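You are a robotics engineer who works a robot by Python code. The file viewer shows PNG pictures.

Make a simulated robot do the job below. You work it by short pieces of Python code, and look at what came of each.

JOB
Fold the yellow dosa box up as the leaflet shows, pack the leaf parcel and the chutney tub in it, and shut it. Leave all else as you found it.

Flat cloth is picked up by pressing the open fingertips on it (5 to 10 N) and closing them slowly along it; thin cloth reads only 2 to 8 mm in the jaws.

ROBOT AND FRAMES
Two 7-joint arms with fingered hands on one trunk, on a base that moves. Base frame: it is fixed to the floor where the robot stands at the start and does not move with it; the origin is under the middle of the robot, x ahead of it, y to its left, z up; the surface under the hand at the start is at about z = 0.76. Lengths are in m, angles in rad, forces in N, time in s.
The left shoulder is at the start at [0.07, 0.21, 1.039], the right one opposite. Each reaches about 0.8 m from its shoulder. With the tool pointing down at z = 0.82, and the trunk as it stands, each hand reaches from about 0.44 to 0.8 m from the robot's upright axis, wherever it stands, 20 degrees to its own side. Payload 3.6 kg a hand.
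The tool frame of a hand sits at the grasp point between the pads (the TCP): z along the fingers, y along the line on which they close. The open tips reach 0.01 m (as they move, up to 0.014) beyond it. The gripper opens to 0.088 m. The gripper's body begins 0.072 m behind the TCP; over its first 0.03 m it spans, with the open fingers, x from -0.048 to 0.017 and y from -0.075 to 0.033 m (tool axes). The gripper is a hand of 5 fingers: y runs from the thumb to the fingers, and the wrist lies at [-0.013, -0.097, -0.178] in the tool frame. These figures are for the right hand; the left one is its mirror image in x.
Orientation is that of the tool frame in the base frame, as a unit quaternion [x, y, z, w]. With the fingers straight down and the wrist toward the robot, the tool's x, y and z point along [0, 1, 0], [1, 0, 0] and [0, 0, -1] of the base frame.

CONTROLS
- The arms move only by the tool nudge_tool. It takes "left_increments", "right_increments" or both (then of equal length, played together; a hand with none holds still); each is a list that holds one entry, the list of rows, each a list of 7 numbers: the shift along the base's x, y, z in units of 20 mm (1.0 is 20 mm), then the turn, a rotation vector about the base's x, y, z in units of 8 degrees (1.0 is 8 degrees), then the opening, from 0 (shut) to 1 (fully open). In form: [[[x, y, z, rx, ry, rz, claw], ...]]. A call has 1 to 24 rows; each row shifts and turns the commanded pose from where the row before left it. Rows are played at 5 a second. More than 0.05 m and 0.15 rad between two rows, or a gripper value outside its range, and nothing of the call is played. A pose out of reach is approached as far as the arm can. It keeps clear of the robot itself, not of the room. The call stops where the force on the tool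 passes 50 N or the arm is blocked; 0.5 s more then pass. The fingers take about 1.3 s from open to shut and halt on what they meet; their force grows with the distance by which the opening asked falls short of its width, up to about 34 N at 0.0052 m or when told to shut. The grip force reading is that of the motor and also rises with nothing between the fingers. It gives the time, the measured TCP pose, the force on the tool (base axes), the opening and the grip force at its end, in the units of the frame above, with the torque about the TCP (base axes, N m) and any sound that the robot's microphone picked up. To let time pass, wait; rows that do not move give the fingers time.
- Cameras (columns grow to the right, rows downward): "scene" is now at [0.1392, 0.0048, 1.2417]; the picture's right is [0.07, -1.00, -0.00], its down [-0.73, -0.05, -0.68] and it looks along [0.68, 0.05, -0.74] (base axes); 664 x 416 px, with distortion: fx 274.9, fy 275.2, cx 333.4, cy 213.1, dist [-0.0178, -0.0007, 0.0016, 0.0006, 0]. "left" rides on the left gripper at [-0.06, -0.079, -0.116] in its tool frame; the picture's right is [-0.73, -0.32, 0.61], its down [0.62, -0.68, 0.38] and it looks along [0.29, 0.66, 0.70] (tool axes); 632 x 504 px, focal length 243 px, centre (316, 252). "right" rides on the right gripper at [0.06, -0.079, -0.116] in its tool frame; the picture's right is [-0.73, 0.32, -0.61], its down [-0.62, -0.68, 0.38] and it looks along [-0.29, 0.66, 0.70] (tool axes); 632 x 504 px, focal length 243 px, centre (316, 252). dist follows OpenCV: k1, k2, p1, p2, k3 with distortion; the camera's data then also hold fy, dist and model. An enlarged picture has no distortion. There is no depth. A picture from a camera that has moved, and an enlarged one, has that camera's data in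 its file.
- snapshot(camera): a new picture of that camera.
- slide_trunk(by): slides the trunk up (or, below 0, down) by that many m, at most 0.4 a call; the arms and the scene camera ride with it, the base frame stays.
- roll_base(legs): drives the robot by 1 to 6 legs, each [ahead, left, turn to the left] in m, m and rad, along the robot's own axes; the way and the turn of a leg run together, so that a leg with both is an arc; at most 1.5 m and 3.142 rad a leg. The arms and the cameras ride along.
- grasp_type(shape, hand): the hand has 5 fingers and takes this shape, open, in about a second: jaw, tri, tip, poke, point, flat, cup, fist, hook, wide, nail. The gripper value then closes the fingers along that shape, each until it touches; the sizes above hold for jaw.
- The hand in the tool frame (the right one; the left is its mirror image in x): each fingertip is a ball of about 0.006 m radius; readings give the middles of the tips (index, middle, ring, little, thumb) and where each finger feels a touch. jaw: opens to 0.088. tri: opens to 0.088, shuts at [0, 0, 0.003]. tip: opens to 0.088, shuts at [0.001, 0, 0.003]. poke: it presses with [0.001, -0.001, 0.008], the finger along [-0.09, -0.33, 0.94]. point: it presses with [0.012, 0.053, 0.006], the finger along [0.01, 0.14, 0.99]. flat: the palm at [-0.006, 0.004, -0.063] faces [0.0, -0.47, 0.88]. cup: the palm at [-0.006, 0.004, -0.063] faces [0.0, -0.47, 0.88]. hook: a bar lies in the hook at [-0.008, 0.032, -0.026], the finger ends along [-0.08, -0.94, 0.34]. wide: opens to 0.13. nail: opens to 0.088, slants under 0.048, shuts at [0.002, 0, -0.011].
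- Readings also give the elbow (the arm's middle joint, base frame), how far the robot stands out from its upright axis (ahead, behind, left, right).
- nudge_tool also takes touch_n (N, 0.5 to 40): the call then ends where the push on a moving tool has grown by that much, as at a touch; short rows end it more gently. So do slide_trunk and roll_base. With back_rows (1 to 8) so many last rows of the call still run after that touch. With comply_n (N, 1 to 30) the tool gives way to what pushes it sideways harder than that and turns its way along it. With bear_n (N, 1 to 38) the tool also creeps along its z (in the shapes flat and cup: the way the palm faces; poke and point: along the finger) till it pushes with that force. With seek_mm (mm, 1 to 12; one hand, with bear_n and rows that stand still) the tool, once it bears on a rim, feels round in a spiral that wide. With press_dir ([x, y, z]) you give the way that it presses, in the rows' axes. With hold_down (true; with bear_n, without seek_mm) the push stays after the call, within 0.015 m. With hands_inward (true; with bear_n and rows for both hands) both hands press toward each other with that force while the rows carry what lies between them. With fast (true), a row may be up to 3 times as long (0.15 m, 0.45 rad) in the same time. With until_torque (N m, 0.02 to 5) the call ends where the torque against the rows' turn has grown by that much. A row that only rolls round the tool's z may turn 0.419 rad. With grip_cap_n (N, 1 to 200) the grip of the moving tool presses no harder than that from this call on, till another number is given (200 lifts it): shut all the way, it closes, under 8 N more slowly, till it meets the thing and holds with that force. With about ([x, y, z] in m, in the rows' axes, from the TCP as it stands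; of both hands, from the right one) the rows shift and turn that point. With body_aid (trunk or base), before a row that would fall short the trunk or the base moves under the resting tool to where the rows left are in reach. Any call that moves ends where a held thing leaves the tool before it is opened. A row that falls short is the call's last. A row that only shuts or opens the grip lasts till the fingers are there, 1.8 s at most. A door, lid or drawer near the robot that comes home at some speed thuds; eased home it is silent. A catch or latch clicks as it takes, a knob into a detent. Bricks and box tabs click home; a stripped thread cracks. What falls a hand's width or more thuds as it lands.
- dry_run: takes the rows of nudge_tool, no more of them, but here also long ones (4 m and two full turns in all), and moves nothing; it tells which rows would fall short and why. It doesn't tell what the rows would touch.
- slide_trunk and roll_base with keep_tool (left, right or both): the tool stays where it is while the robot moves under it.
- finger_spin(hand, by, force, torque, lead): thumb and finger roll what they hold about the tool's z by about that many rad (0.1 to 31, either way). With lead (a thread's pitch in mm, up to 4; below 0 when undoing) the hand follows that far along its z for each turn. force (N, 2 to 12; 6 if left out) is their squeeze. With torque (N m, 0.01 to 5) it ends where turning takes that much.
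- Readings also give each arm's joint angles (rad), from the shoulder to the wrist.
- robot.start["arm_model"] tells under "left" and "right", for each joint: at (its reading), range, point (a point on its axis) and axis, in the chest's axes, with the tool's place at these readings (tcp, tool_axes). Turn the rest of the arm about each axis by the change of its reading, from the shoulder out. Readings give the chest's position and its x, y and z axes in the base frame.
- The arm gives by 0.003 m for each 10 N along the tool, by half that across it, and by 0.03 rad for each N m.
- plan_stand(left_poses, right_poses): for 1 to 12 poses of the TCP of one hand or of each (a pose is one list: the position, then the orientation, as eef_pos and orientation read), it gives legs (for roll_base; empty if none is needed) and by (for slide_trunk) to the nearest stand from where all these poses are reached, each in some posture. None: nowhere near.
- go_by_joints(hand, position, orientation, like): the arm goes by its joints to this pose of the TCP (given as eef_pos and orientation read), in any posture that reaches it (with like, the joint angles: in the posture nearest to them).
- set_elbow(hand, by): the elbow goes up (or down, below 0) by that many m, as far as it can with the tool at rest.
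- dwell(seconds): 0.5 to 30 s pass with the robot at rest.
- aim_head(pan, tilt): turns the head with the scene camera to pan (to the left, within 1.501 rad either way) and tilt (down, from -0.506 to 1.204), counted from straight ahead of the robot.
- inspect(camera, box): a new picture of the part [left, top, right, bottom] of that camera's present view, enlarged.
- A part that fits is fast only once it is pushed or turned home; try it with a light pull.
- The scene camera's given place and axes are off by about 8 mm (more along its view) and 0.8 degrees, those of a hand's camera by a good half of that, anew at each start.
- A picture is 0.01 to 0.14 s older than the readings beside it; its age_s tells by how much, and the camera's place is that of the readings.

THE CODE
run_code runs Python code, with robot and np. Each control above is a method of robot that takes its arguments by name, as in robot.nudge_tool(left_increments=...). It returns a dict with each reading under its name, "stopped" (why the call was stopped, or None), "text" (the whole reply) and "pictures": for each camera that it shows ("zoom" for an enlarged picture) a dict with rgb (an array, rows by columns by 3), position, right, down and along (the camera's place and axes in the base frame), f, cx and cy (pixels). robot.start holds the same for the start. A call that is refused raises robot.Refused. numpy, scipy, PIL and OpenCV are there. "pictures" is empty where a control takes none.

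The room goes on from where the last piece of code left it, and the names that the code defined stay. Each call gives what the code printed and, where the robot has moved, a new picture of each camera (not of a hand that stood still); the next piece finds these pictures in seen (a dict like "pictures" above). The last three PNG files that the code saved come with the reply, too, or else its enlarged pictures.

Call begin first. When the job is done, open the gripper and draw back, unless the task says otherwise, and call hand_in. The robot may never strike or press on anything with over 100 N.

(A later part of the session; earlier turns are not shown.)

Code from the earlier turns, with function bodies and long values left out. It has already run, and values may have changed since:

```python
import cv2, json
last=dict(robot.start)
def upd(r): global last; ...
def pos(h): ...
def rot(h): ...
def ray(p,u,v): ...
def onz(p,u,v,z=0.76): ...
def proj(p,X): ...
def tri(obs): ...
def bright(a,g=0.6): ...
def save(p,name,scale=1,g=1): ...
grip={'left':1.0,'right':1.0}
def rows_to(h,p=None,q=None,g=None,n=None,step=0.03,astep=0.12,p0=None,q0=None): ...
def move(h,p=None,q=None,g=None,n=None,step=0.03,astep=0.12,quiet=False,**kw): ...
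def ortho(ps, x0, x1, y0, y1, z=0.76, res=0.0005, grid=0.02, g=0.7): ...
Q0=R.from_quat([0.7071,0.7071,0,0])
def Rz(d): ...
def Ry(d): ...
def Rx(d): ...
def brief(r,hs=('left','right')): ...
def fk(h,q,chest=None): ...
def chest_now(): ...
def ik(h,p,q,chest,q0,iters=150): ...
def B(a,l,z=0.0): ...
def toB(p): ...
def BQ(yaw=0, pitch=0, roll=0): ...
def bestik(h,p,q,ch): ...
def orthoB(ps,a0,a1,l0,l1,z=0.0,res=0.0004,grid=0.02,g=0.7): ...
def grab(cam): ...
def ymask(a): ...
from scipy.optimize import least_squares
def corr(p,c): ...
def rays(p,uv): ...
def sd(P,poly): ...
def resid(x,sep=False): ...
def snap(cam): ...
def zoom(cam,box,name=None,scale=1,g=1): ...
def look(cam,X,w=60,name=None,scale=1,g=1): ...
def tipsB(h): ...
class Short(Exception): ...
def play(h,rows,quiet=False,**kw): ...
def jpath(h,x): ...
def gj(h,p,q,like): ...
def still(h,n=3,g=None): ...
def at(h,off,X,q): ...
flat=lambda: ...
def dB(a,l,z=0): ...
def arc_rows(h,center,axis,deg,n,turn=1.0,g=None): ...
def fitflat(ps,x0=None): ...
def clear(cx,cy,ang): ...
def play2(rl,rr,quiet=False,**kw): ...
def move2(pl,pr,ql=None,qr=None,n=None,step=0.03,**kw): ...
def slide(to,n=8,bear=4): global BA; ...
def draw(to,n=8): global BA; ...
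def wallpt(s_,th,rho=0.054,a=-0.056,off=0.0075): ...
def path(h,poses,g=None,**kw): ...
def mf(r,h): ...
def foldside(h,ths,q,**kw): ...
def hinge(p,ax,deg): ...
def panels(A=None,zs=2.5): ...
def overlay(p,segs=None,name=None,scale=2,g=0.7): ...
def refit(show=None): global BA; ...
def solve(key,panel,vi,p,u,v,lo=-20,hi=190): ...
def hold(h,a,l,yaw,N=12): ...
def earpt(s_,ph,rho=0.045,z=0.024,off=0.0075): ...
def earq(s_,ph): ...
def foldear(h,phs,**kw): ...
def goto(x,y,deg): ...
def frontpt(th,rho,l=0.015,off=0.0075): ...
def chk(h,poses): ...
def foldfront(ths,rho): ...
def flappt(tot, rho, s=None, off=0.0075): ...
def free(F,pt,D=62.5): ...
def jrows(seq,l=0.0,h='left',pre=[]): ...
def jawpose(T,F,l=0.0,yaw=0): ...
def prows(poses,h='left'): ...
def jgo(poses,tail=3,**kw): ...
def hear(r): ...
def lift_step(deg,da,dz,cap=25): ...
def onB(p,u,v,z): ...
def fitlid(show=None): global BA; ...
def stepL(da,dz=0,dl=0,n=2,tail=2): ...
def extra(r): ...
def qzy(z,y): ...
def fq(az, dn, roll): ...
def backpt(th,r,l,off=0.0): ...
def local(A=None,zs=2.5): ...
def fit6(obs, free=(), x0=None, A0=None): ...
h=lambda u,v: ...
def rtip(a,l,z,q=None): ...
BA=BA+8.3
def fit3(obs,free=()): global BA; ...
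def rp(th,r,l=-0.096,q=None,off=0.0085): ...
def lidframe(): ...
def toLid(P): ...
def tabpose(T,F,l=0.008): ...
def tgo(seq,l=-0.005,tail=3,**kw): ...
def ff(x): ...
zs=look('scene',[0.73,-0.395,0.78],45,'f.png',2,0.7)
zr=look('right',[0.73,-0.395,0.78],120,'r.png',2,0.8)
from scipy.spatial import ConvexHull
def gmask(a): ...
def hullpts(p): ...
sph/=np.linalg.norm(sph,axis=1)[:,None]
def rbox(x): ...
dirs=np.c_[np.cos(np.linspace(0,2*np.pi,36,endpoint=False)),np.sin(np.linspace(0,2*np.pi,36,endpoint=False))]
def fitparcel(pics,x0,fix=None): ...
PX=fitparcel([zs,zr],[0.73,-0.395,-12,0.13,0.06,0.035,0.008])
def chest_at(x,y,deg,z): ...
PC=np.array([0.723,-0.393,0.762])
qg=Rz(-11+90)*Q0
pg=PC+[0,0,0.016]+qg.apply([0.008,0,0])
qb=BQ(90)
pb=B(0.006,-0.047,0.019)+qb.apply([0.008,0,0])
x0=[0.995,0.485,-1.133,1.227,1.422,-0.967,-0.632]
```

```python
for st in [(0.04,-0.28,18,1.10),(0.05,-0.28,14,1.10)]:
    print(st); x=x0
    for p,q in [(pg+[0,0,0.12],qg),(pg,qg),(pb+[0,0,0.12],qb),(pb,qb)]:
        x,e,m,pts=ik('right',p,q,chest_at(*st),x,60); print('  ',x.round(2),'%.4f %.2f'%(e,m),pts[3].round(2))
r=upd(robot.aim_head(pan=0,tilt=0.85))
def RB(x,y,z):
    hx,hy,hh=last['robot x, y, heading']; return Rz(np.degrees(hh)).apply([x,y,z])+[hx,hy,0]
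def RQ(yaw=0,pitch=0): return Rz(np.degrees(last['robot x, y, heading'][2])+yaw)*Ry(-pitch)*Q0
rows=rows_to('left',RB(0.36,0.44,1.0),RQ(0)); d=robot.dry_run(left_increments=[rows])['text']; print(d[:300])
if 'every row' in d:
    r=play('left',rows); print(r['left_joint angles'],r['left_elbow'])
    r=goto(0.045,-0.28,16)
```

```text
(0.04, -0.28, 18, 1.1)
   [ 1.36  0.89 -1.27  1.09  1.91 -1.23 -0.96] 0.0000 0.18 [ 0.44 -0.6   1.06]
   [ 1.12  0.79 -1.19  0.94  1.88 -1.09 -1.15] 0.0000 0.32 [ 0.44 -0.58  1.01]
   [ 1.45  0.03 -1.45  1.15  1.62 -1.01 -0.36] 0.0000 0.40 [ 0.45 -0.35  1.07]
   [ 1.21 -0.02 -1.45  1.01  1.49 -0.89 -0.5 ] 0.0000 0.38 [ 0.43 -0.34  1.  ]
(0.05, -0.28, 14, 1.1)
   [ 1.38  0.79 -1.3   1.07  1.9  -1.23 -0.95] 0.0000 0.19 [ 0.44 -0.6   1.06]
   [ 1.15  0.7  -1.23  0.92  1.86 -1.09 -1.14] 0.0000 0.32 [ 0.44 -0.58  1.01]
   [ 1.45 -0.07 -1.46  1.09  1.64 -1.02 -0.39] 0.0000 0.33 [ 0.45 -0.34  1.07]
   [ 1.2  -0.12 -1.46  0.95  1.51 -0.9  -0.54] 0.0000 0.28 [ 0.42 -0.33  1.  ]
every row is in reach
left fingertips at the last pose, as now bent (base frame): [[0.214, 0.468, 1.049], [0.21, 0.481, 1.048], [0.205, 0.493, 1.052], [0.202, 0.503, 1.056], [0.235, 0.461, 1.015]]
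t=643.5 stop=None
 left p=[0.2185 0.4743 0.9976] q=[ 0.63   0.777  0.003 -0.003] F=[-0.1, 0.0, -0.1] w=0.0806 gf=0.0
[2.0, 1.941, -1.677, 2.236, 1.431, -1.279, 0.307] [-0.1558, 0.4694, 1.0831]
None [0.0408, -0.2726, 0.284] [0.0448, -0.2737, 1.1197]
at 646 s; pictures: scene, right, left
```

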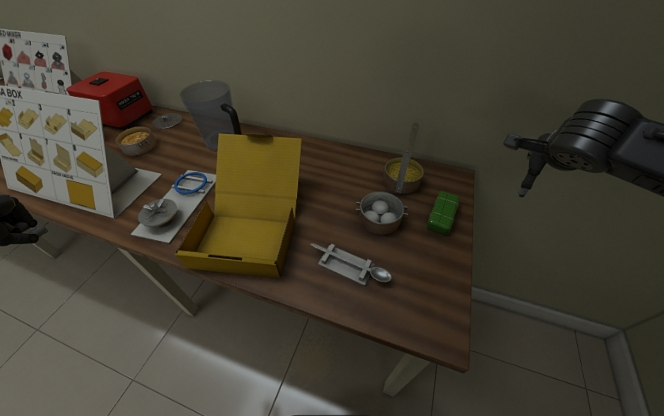

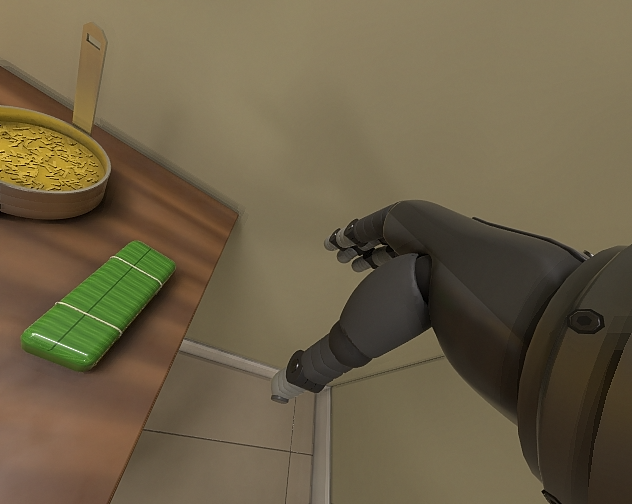

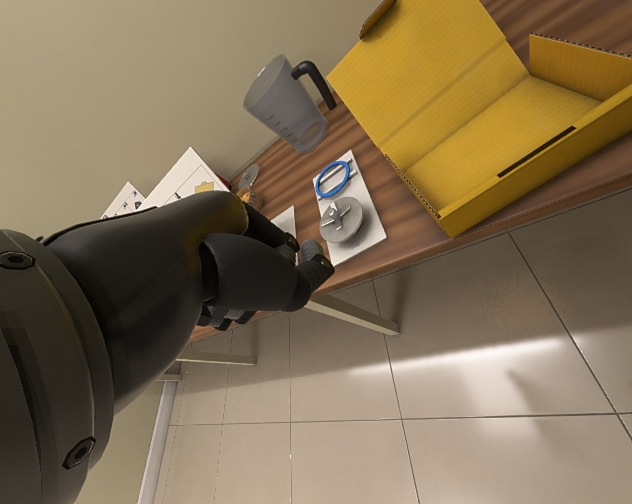

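```python
zs=look('scene',PC+[0,0,0.015],45); zr=look('right',PC+[0,0,0.015],110)
PX=fitparcel([zs,zr],PX)
PC=np.array([PX[0],PX[1],0.762]); qg=Rz(PX[2]+90)*Q0
pg=PC+[0,0,0.016]+qg.apply([0.008,0,0])
rows=rows_to('right',pg+[-0.02,-0.02,0.15],qg); d=robot.dry_run(right_increments=[rows])['text']; print(d[:300])
if 'every row' in d:
    r=play('right',rows); print(r['right_joint angles'])
    zr2=look('right',PC+[0,0,0.015],150)
    PX=fitparcel([zs,zr,zr2],PX)
    hull=lambda p,X: X[ConvexHull(proj(p,X)).vertices]
    overlay(zr2,[hull(zr2,rbox(PX))],'r.png',2)
```

```text
[  0.7204  -0.3922 -12.0728   0.1266   0.0533   0.033    0.0059] 0.7110208554456418
every row is in reach
right fingertips at the last pose, as now bent (base frame): [[0.699, -0.36, 0.926], [0.715, -0.363, 0.925], [0.727, -0.366, 0.928], [0.74, -0.371, 0.944], [0.684, -0.46, 0.927]]
t=650.2 stop=None
 right p=[ 0.695  -0.4105  0.9289] q=[0.104 0.995 0.003 0.001] F=[0.1, -1.0, 0.1] w=0.0833 gf=0.1
[1.663, 0.988, -1.745, 1.253, 2.176, -1.075, -0.977]
[  0.7203  -0.3919 -12.5474   0.1264   0.0526   0.0341   0.0068] 1.716154073728116
at 650 s; pictures: scene, right, r.png
```

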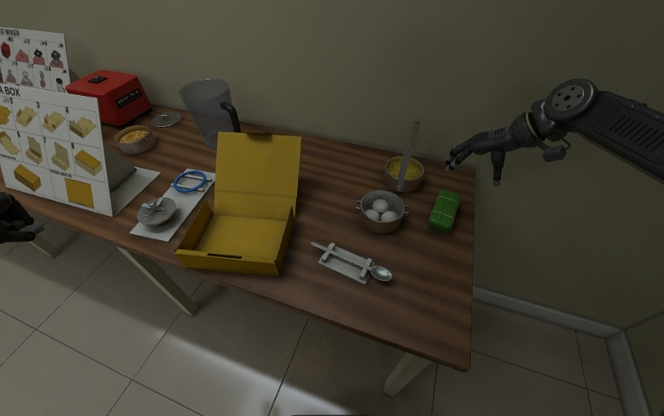

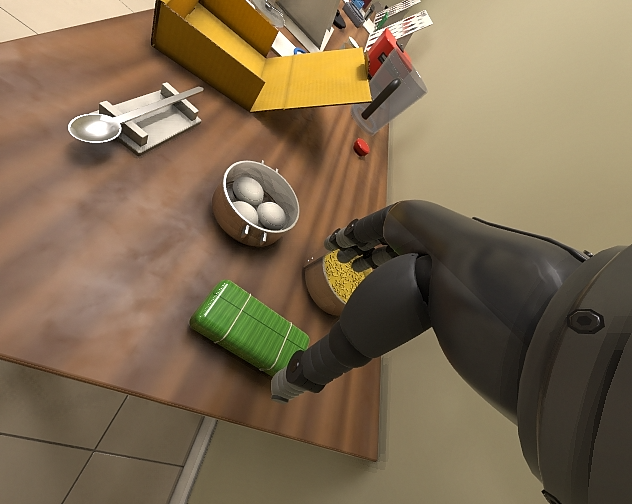

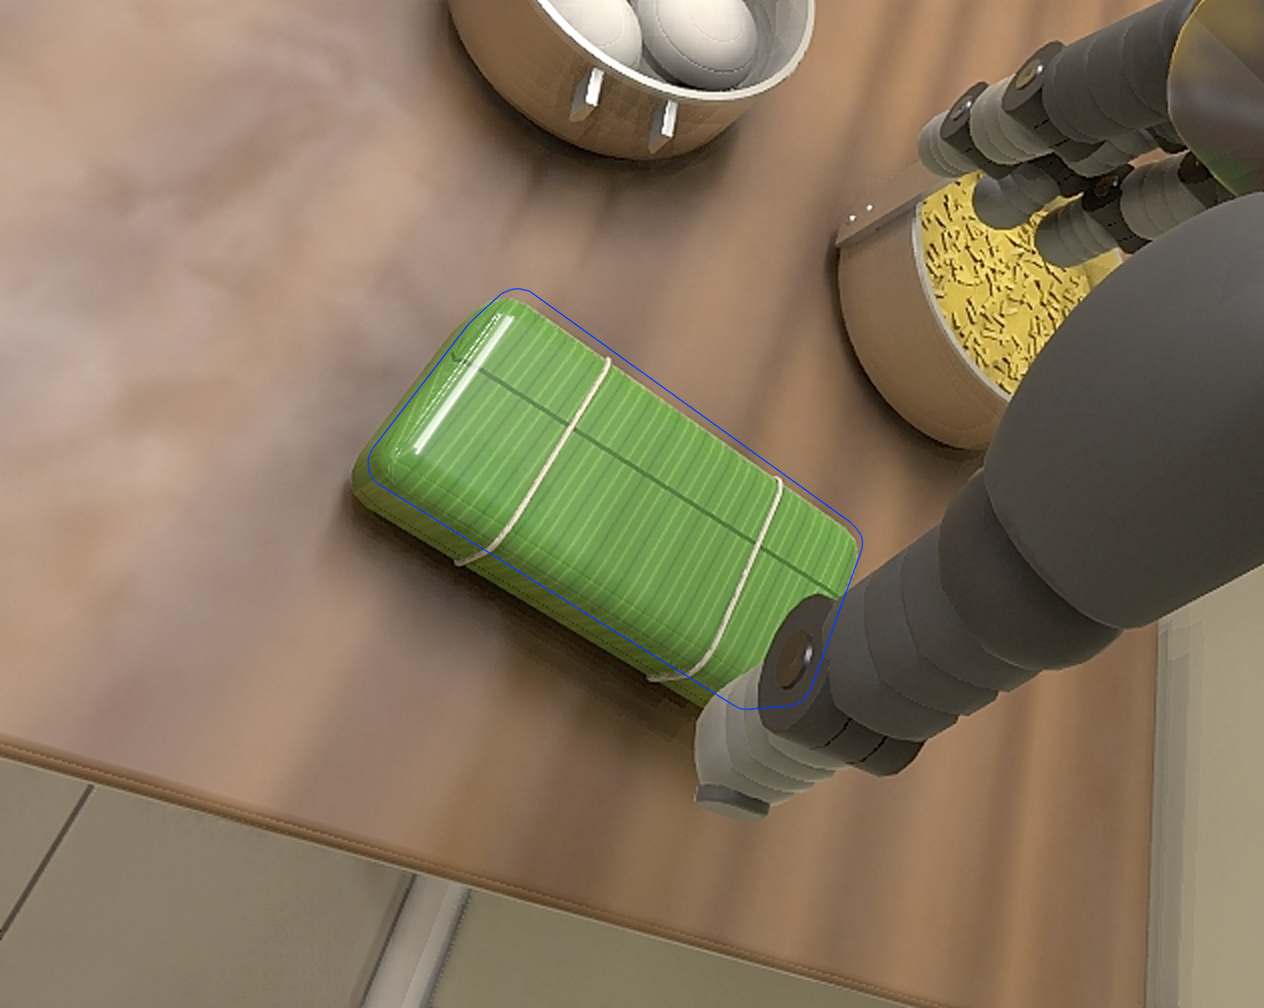

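```python
PC=np.array([0.7195,-0.3955,0.762]); qg=Rz(-12+90)*Q0
pg=PC+[0,0,0.0155]+qg.apply([0.005,0,0])
r=move('right',pg+[0,0,0.06],qg,quiet=True)
look('right',PC+[0,0,0.015],200,'r.png',1.5)
r=move('right',pg,qg,step=0.015,touch_n=3)
print((np.array([pos('right')+rot('right').apply(t) for t in last['right_fingertips']])).round(4))
if not r['stopped']:
    r=play('right',still('right',6,0.0),grip_cap_n=12); grip['right']=0.0
```

```text
t=654.4 stop=None
 right p=[ 0.7131 -0.3918  0.7803] q=[ 0.109  0.994 -0.004  0.001] F=[-0.2, 0.3, -0.1] w=0.0833 gf=0.0
[[ 0.7178 -0.3417  0.7777]
 [ 0.7336 -0.3454  0.7771]
 [ 0.7467 -0.3481  0.7791]
 [ 0.7588 -0.3526  0.7967]
 [ 0.7028 -0.4415  0.7797]]
t=656.5 stop=None
 right p=[ 0.7131 -0.3915  0.7804] q=[ 0.109  0.994 -0.005  0.001] F=[-0.5, 0.6, 1.1] w=0.0510 gf=12.0
  | left_mean force: [-0.1, 0.26, 0.13]
  | right_mean force: [-0.09, 0.09, -0.02]
  | right_touch: [[0.0046, 0.028, 0.0044], [-0.0095, 0.029, 0.0031], [-0.0234, 0.0269, -0.0003], [-0.0362, 0.026, -0.0121], [0.0016, -0.0279, 0.0033]]
at 657 s; pictures: scene, right, r.png
```

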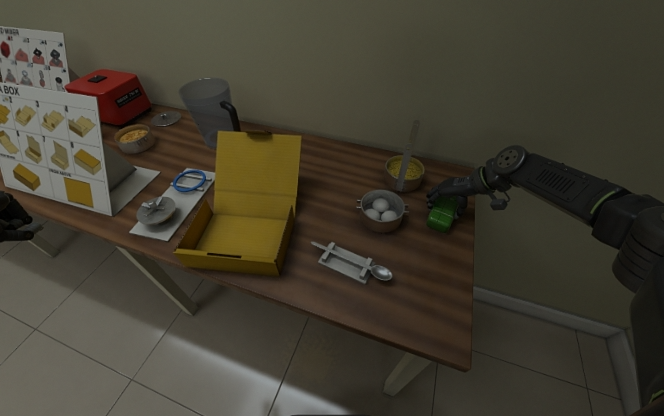

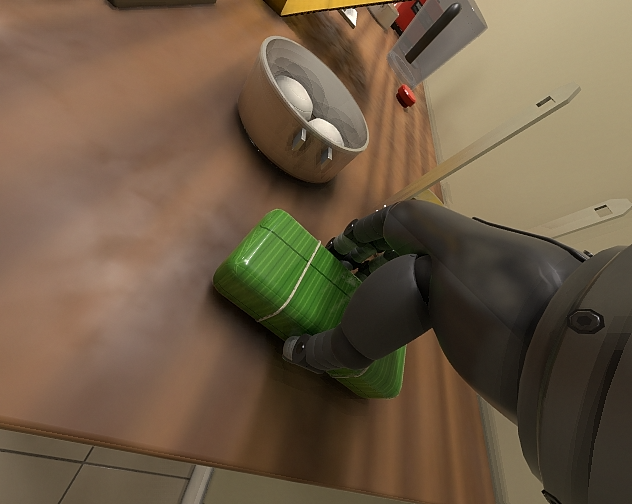

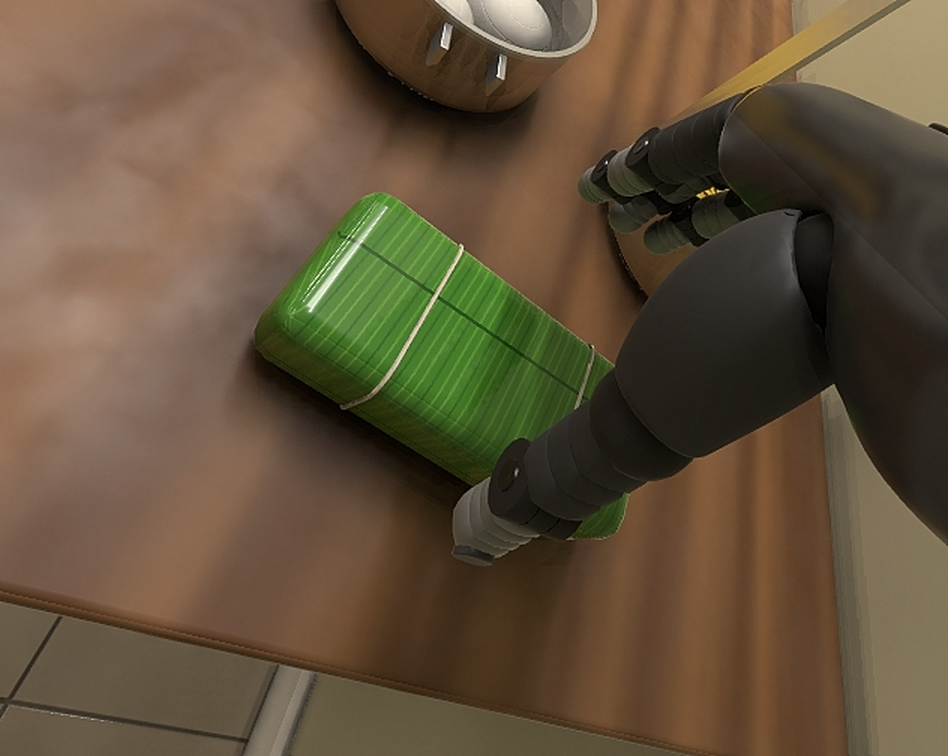

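```python
z=look('scene',B(0.05,0,0.06),110); overlay(z,None,'f.png',2)
```

```text
at 657 s; pictures: f.png
```

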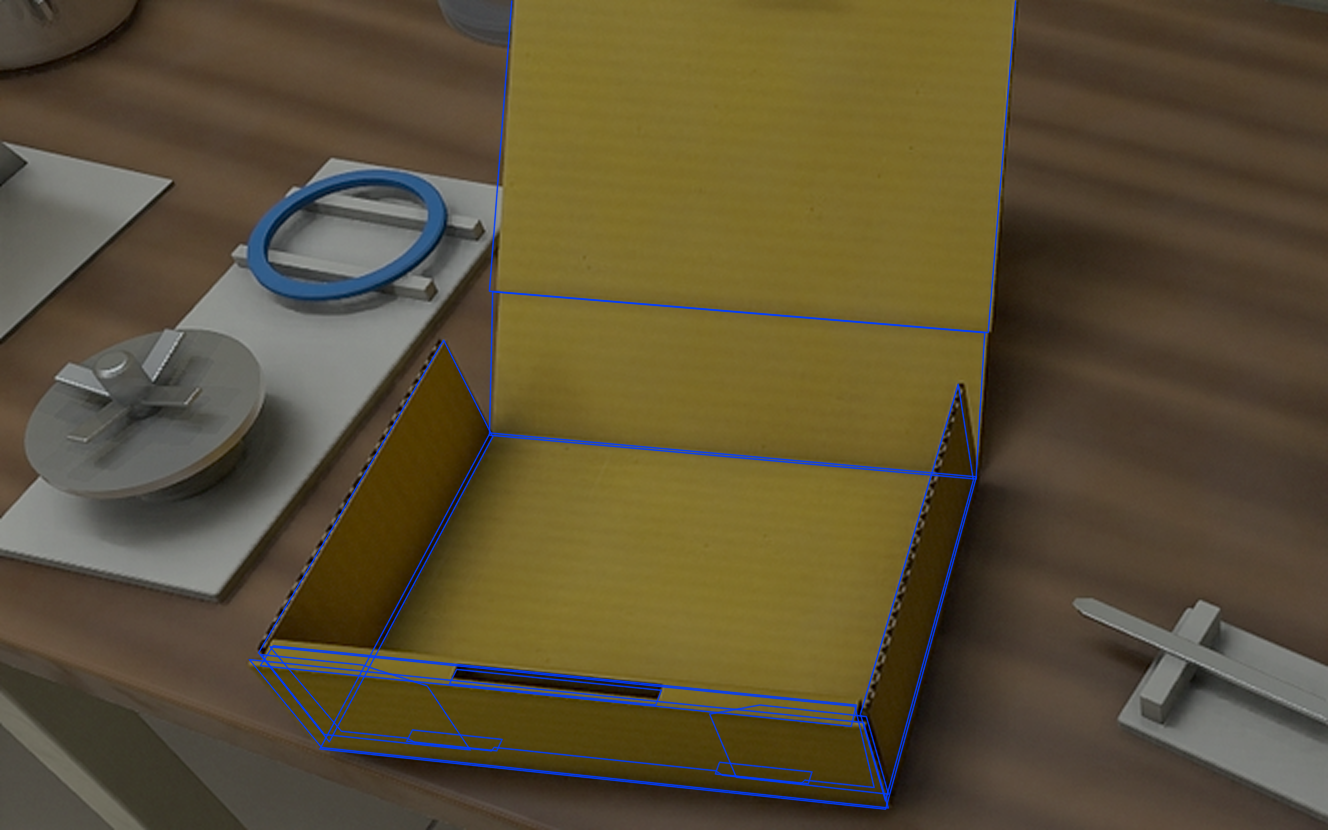

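```python
r=move('right',pos('right')+[0,0,0.02],step=0.008,quiet=True)
r=play('right',still('right',3)); print(extra(r))
if r['right_grip_width']>0.045:
    qb=BQ(90); pb=B(0.006,-0.042,0.021)+qb.apply([0.007,0,0])
    poses=[(np.array([0.70,-0.39,0.90]),qg),(np.array([0.56,-0.30,0.92]),Rz(85)*Q0),(pb+[0,-0.05,0.125],qb),(pb+[0,0,0.11],qb)]
    rows=[];pp,qq=pos('right'),rot('right')
    for p,q in poses: rows+=rows_to('right',p,q,None,None,step=0.03,p0=pp,q0=qq); pp,qq=p,q
    print(len(rows)); d=robot.dry_run(right_increments=[rows[:24]])['text']; print(d[:200])
    if 'every row' in d:
        r=play('right',rows); print(extra(r))
        zr=look('right',pos('right'),200); z=look('scene',B(0.0,-0.03,0.08),110); overlay(z,None,'f.png',2)
        pc=pos('right')+rot('right').apply([-0.007,0,0.001]); X=rbox([pc[0],pc[1],BA,0.126,0.056,0.033,0.006])+[0,0,pos('right')[2]-0.7804]
        overlay(zr,[hull(zr,X)]+list(panels().values()),'r.png',2)
```

```text
t=658.4 stop=None
 right p=[ 0.715  -0.3938  0.7991] q=[ 0.109  0.994 -0.004  0.001] F=[-0.7, 0.4, -1.4] w=0.0496 gf=12.3
  | left_mean force: [-0.07, -0.14, -0.44]
  | right_mean force: [0.07, 0.32, -1.8]
  | right_touch: [[0.004, 0.0279, 0.0028], [-0.0092, 0.0264, 0.0033], [-0.023, 0.0276, 0.0013], [-0.0366, 0.0262, -0.0101], [-0.0003, -0.0284, 0.0017]]
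[]
22
every row is in reach
right fingertips at the last pose, as now bent (base frame): [[0.486, 0.067, 0.892], [0.5, 0.07, 0.892], [0.514, 0.071, 0.895], [0.528, 0.072, 0.905], [0.501, 0.005, 0.893]]
t=663.4 stop=None
 right p=[0.4955 0.0355 0.892 ] q=[-0.079  0.997  0.001  0.   ] F=[-0.8, -0.7, -1.6] w=0.0488 gf=12.4
  | right_touch: [[0.005, 0.0278, 0.0032], [-0.0088, 0.0267, 0.0038], [-0.0229, 0.0274, -0.0002], [-0.0352, 0.026, -0.01], [-0.0001, -0.0277, 0.0022]]
[]
at 663 s; pictures: scene, right, f.png, r.png
```

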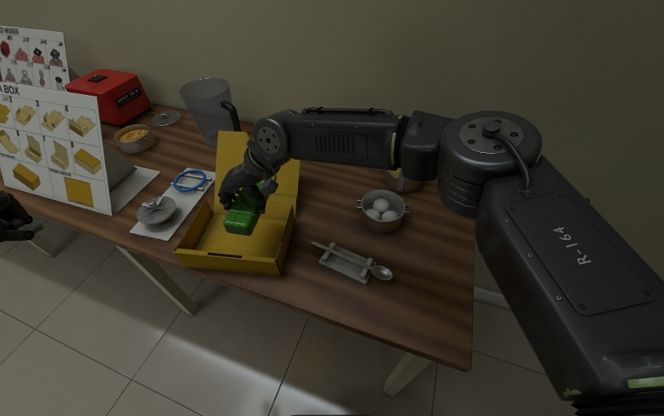

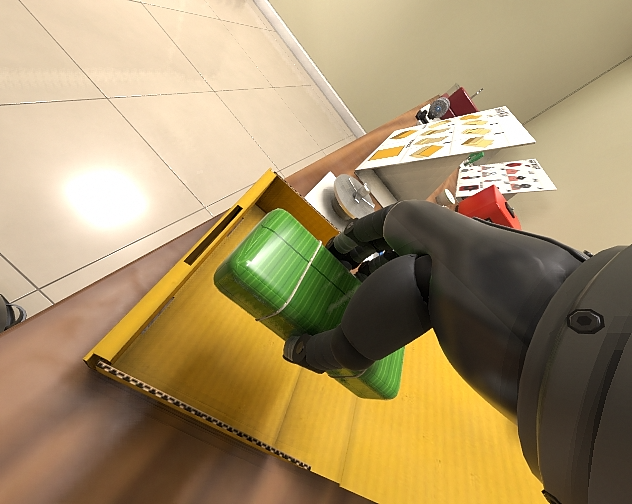

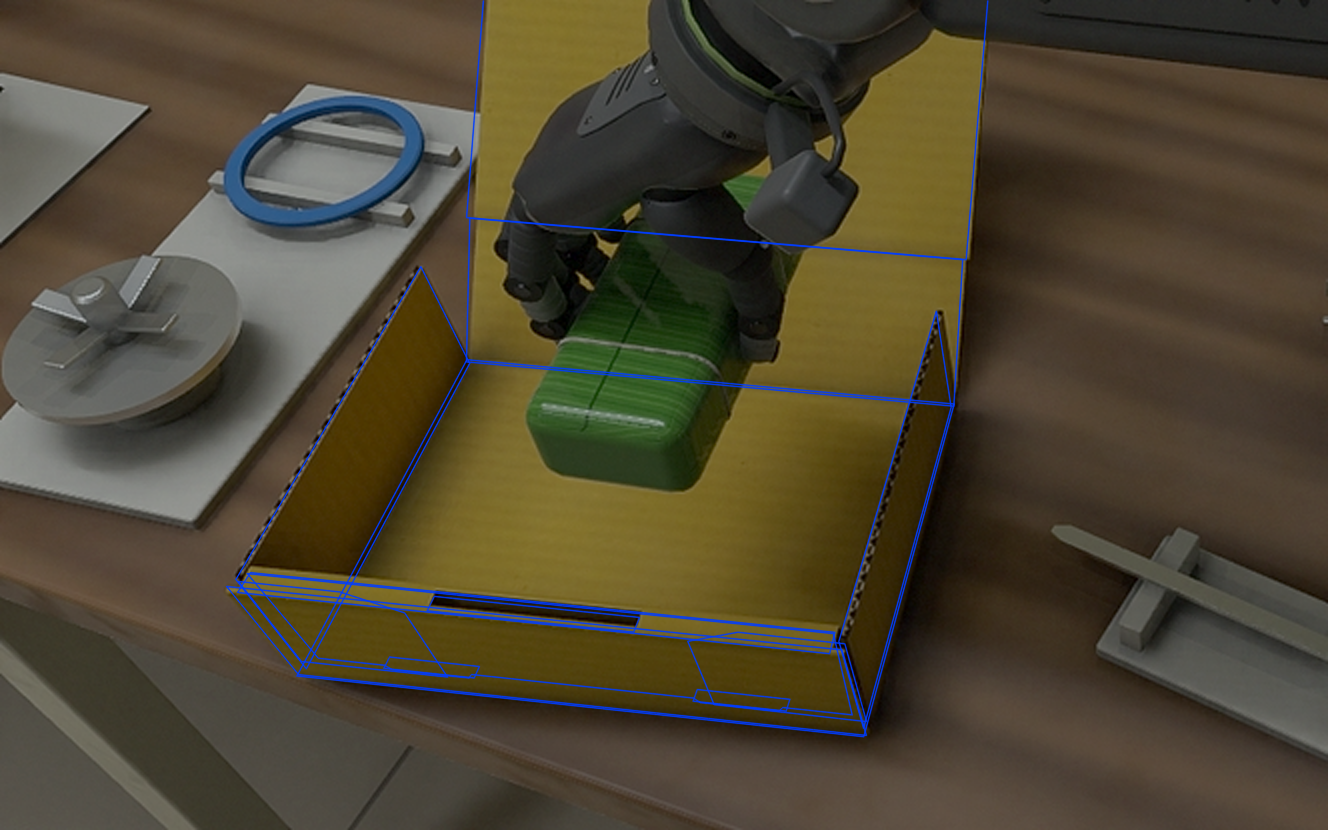

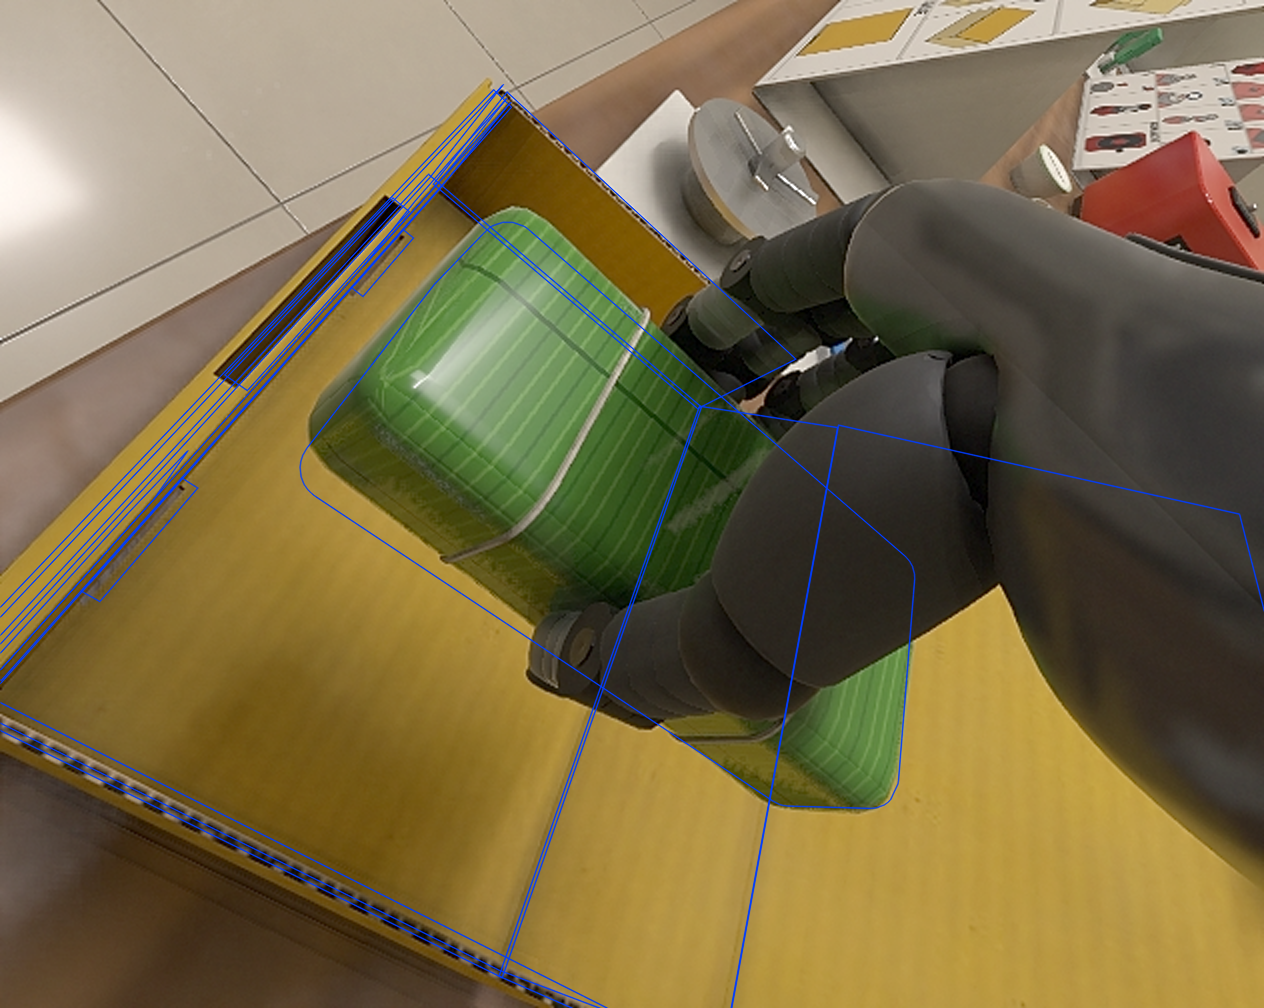

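```python
qb=BQ(92); pb=B(0.004,-0.042,0.021)+qb.apply([0.007,0,0])
r=move('right',pb+[0,0,0.012],qb,step=0.02,touch_n=3); print(extra(r))
if not r['stopped']:
    r=move('right',pb+[0,0,-0.006],qb,n=8,touch_n=2.5); print(extra(r))
    r=play('right',still('right',4,0.82)); grip['right']=0.82
    r=move('right',pos('right')+[0,0,0.11],step=0.02,quiet=True); print(extra(r))
    z=look('scene',B(0.0,-0.03,0.05),110); overlay(z,None,'f.png',2)
```

```text
t=668.3 stop=None
 right p=[0.4948 0.0366 0.7972] q=[-0.098  0.995 -0.001 -0.001] F=[0.3, -0.3, -2.0] w=0.0488 gf=12.4
  | right_touch: [[0.0047, 0.0278, 0.0032], [-0.0096, 0.0272, 0.0039], [-0.0244, 0.0264, -0.0001], [-0.0375, 0.0266, -0.0105], [0.0008, -0.0279, 0.0019]]
[]
t=670.5 stop=stopped in row 8 (right hand): the force on the tool changed by as much as was asked; the commanded pose now lies on the row's line, as far along as the tool got
 right p=[0.4951 0.0373 0.783 ] q=[-0.098  0.995 -0.001  0.   ] F=[0.0, -0.2, -0.2] w=0.0488 gf=12.4
  | right_touch: [[0.0043, 0.0279, 0.0033], [-0.0086, 0.027, 0.0033], [-0.024, 0.0261, -0.0008], [-0.0358, 0.0261, -0.0111], [-0.0003, -0.0291, 0.0014]]
  | stopped in row 8 (right hand): the force on the tool changed by as much as was asked; the commanded pose now lies on the row's line, as far along as the tool got
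["stopped in row 8 (right hand): the force on the tool changed by as much as was asked; the commanded pose now lies on the row's line, as far along as the tool got"]
t=672.2 stop=None
 right p=[0.4952 0.0373 0.783 ] q=[-0.098  0.995 -0.001  0.   ] F=[0.6, -0.7, 0.1] w=0.0702 gf=0.1
  | left_mean force: [-0.06, 0.05, 0.12]
  | right_mean force: [-0.1, 0.02, 0.16]
[]
at 674 s; pictures: scene, right, f.png
```

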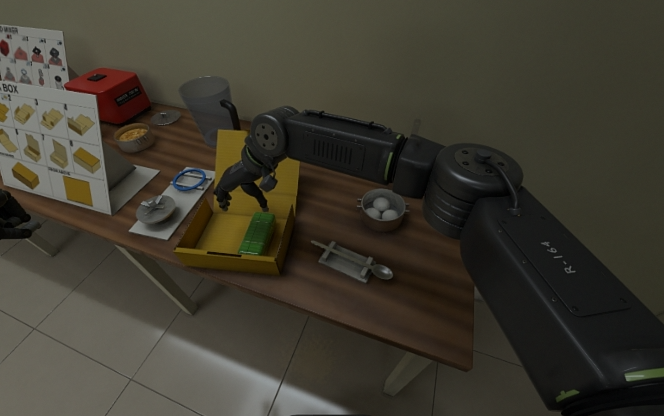

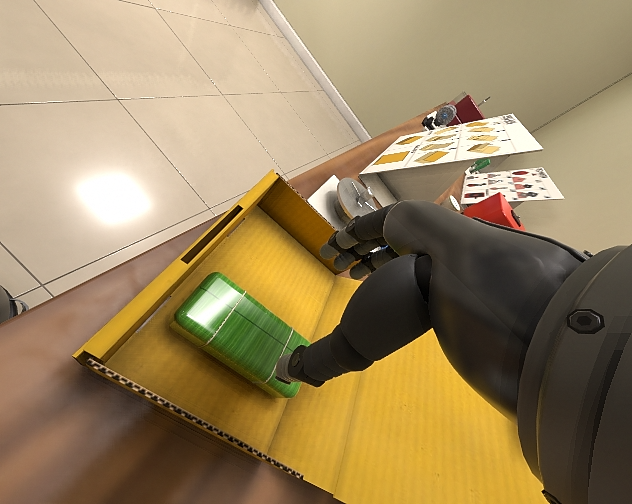

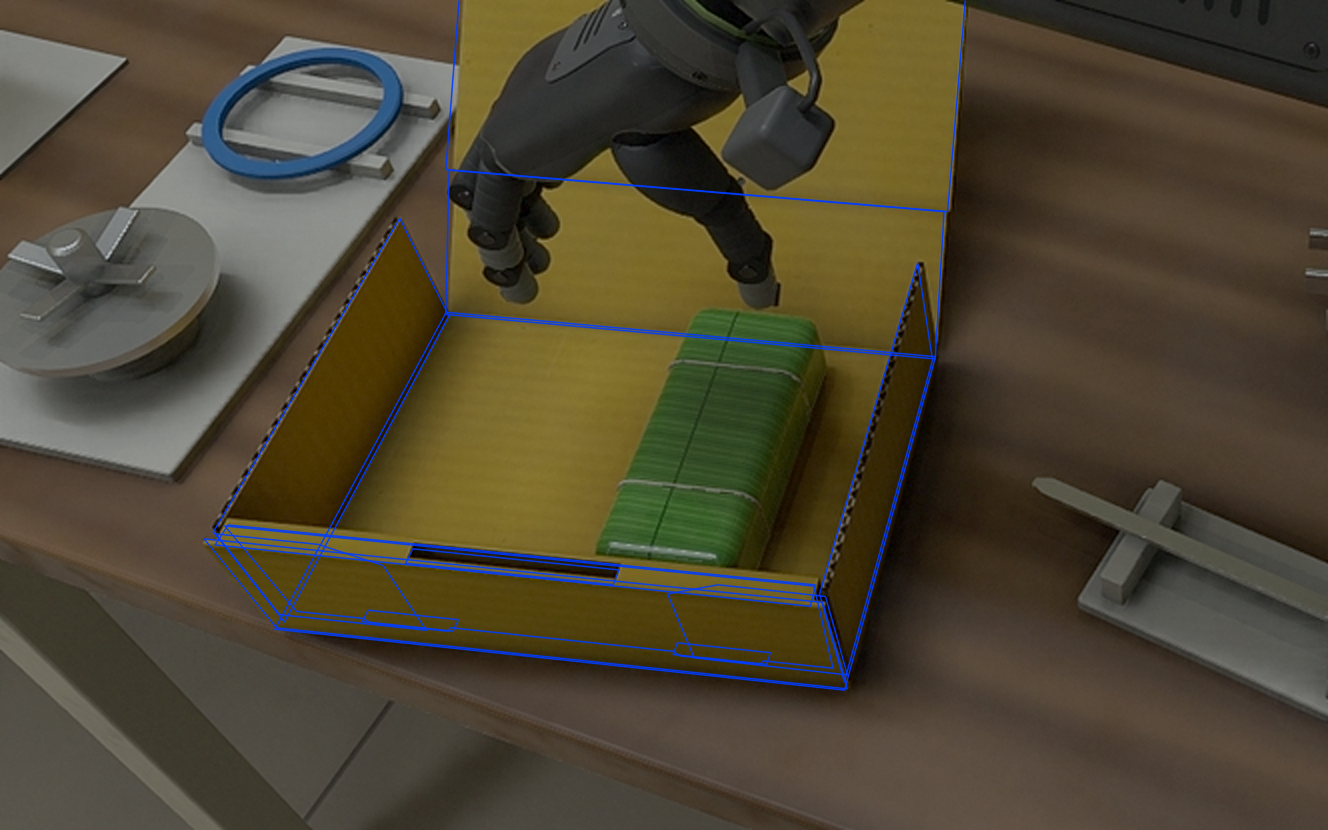

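```python
r=move('right',pos('right')+[0,0,0.08],quiet=True)
rows=rows_to('right',RB(0.42,-0.30,1.02),RQ(25)); d=robot.dry_run(right_increments=[rows])['text']; print(d[:200])
r=play('right',rows); print(r['right_joint angles'],r['right_elbow'],r['trunk travel left (down, up)'])
r=upd(robot.slide_trunk(by=0.22)); print(r['chest position'],r['stopped'])
r=upd(robot.aim_head(pan=1.1,tilt=0.8)); save(snap('scene'),'f.png',2,0.7)
```

```text
every row is in reach
right fingertips at the last pose, as now bent (base frame): [[0.555, -0.412, 1.017], [0.564, -0.423, 1.017], [0.573, -0.433, 1.02], [0.58, -0.444, 1.033], [0.495, -0.471, 1.018]
t=679.2 stop=None
 right p=[ 0.5285 -0.4462  1.0233] q=[0.415 0.91  0.001 0.001] F=[0.2, -0.4, -0.2] w=0.0702 gf=0.1
[1.803, 1.546, -1.468, 2.239, 1.604, -1.208, 0.298] [0.2862, -0.7399, 1.1219] [-0.646, 0.294]
[0.0447, -0.2739, 1.3297] None
at 684 s; pictures: scene, right, left, f.png
```

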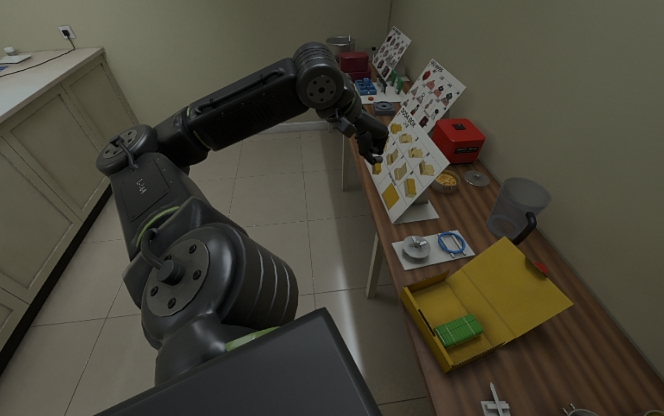

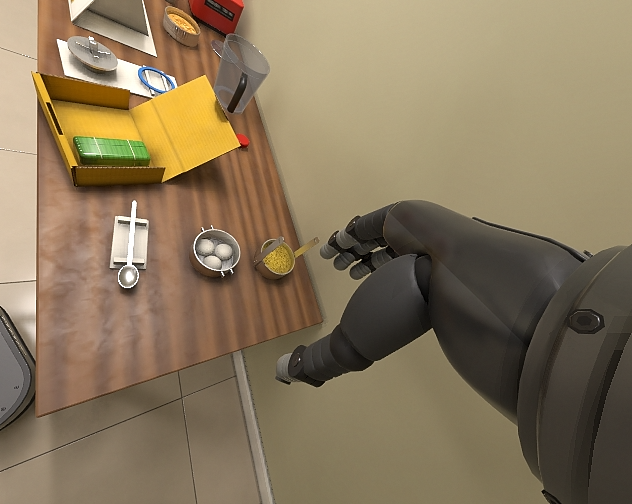

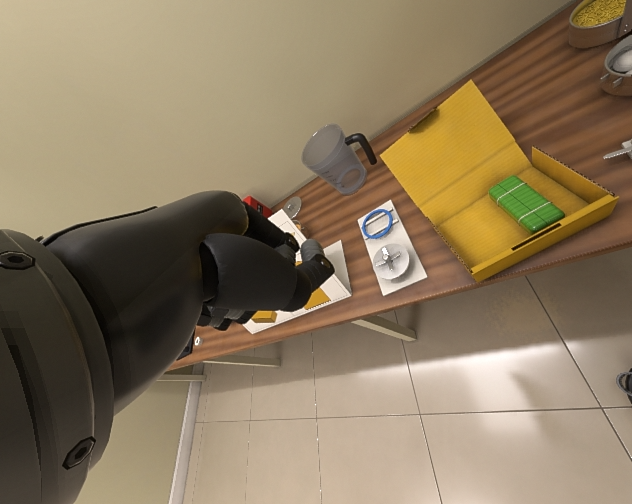

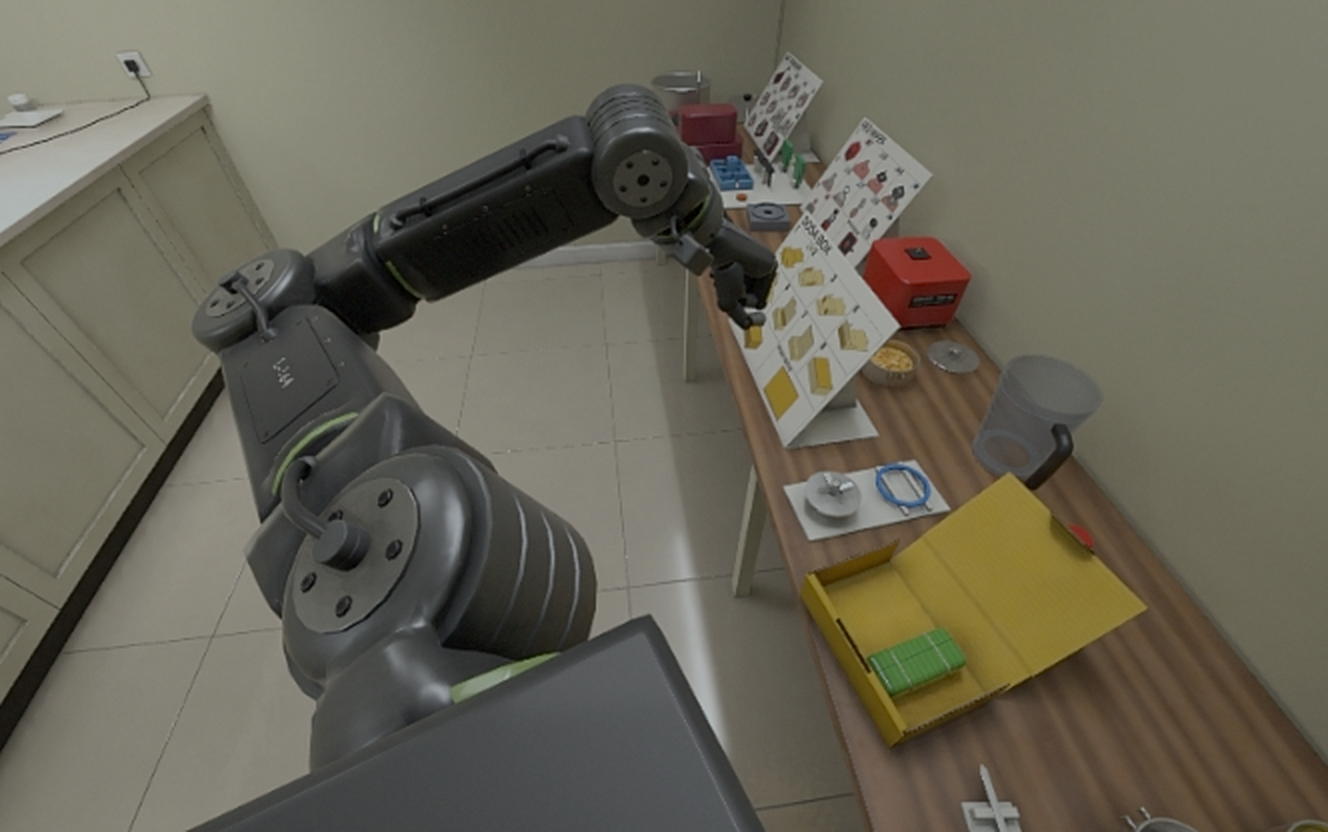

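```python
r=goto(0.07,1.05,-5)
r=upd(robot.aim_head(pan=-0.1,tilt=0.85))
z=look('scene',[0.72,0.9,0.85],130,'f.png',2,0.8)
print(pos('right'),pos('left'))
```

```text
None [0.043, 1.0693, -0.053] [0.0404, 1.0702, 1.3296]
[0.4424 0.7489 1.2424] [0.4269 1.4876 1.2182]
at 694 s; pictures: scene, right, left, f.png
```

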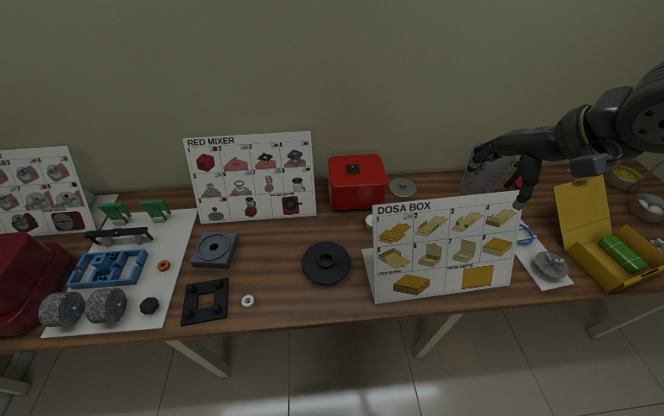

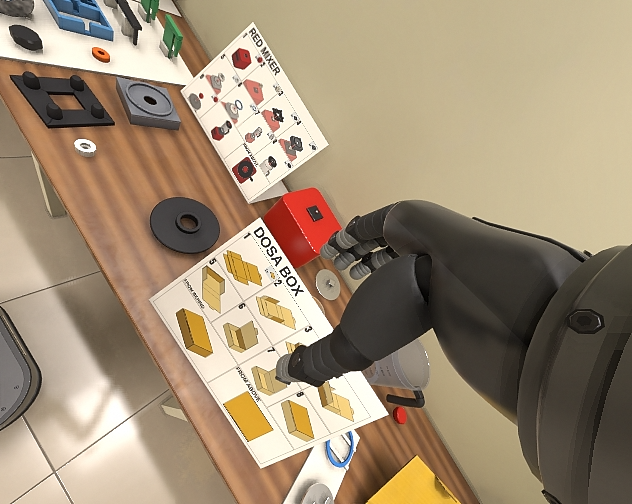

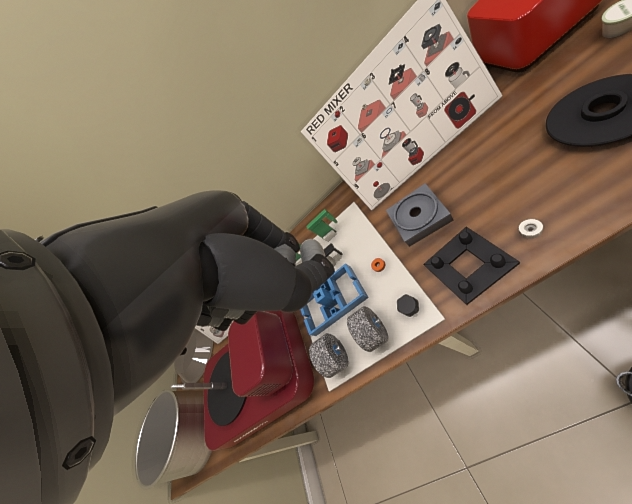

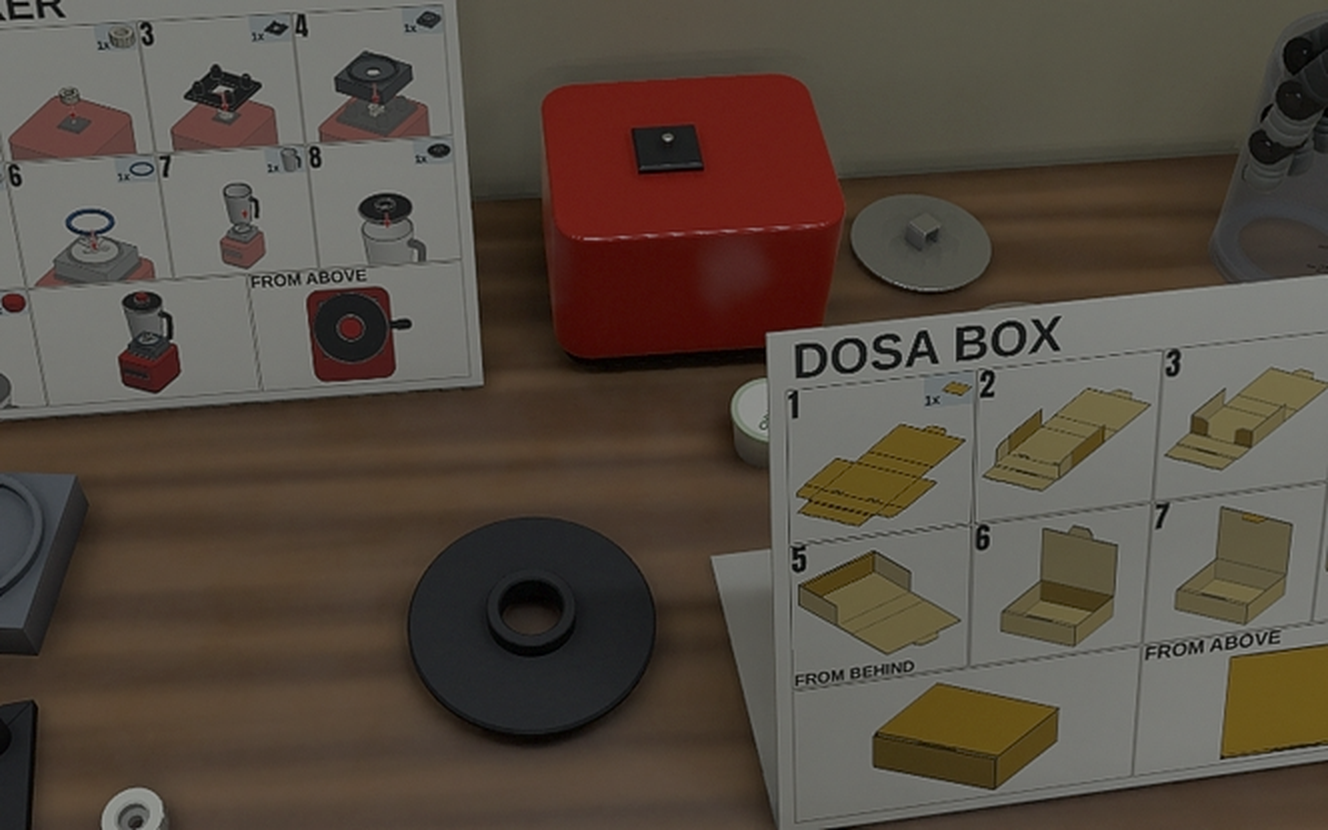

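```python
zs=z
r=upd(robot.grasp_type(shape='jaw',hand='left')); grip['left']=1
rows=rows_to('left',[0.56,1.12,1.12],Rz(-55)*Q0); d=robot.dry_run(left_increments=[rows])['text']; print(d[:200])
if 'every row' in d:
    r=play('left',rows); print(r['left_joint angles'])
    zl=look('left',[0.70,0.83,0.86],190,'l.png',2,0.8)
```

```text
every row is in reach
left fingertips at the last pose, as now bent (base frame): [[0.582, 1.079, 1.117], [0.593, 1.087, 1.116], [0.605, 1.095, 1.119], [0.614, 1.105, 1.134], [0.53, 1.161, 1.118]]
t=699.1 stop=None
 left p=[0.5588 1.1206 1.1177] q=[ 0.954  0.3   -0.002 -0.002] F=[0.0, -0.2, 0.5] w=0.0824 gf=0.1
[1.665, 0.78, -1.778, 1.89, 1.429, -0.789, 0.269]
at 699 s; pictures: scene, left, l.png
```

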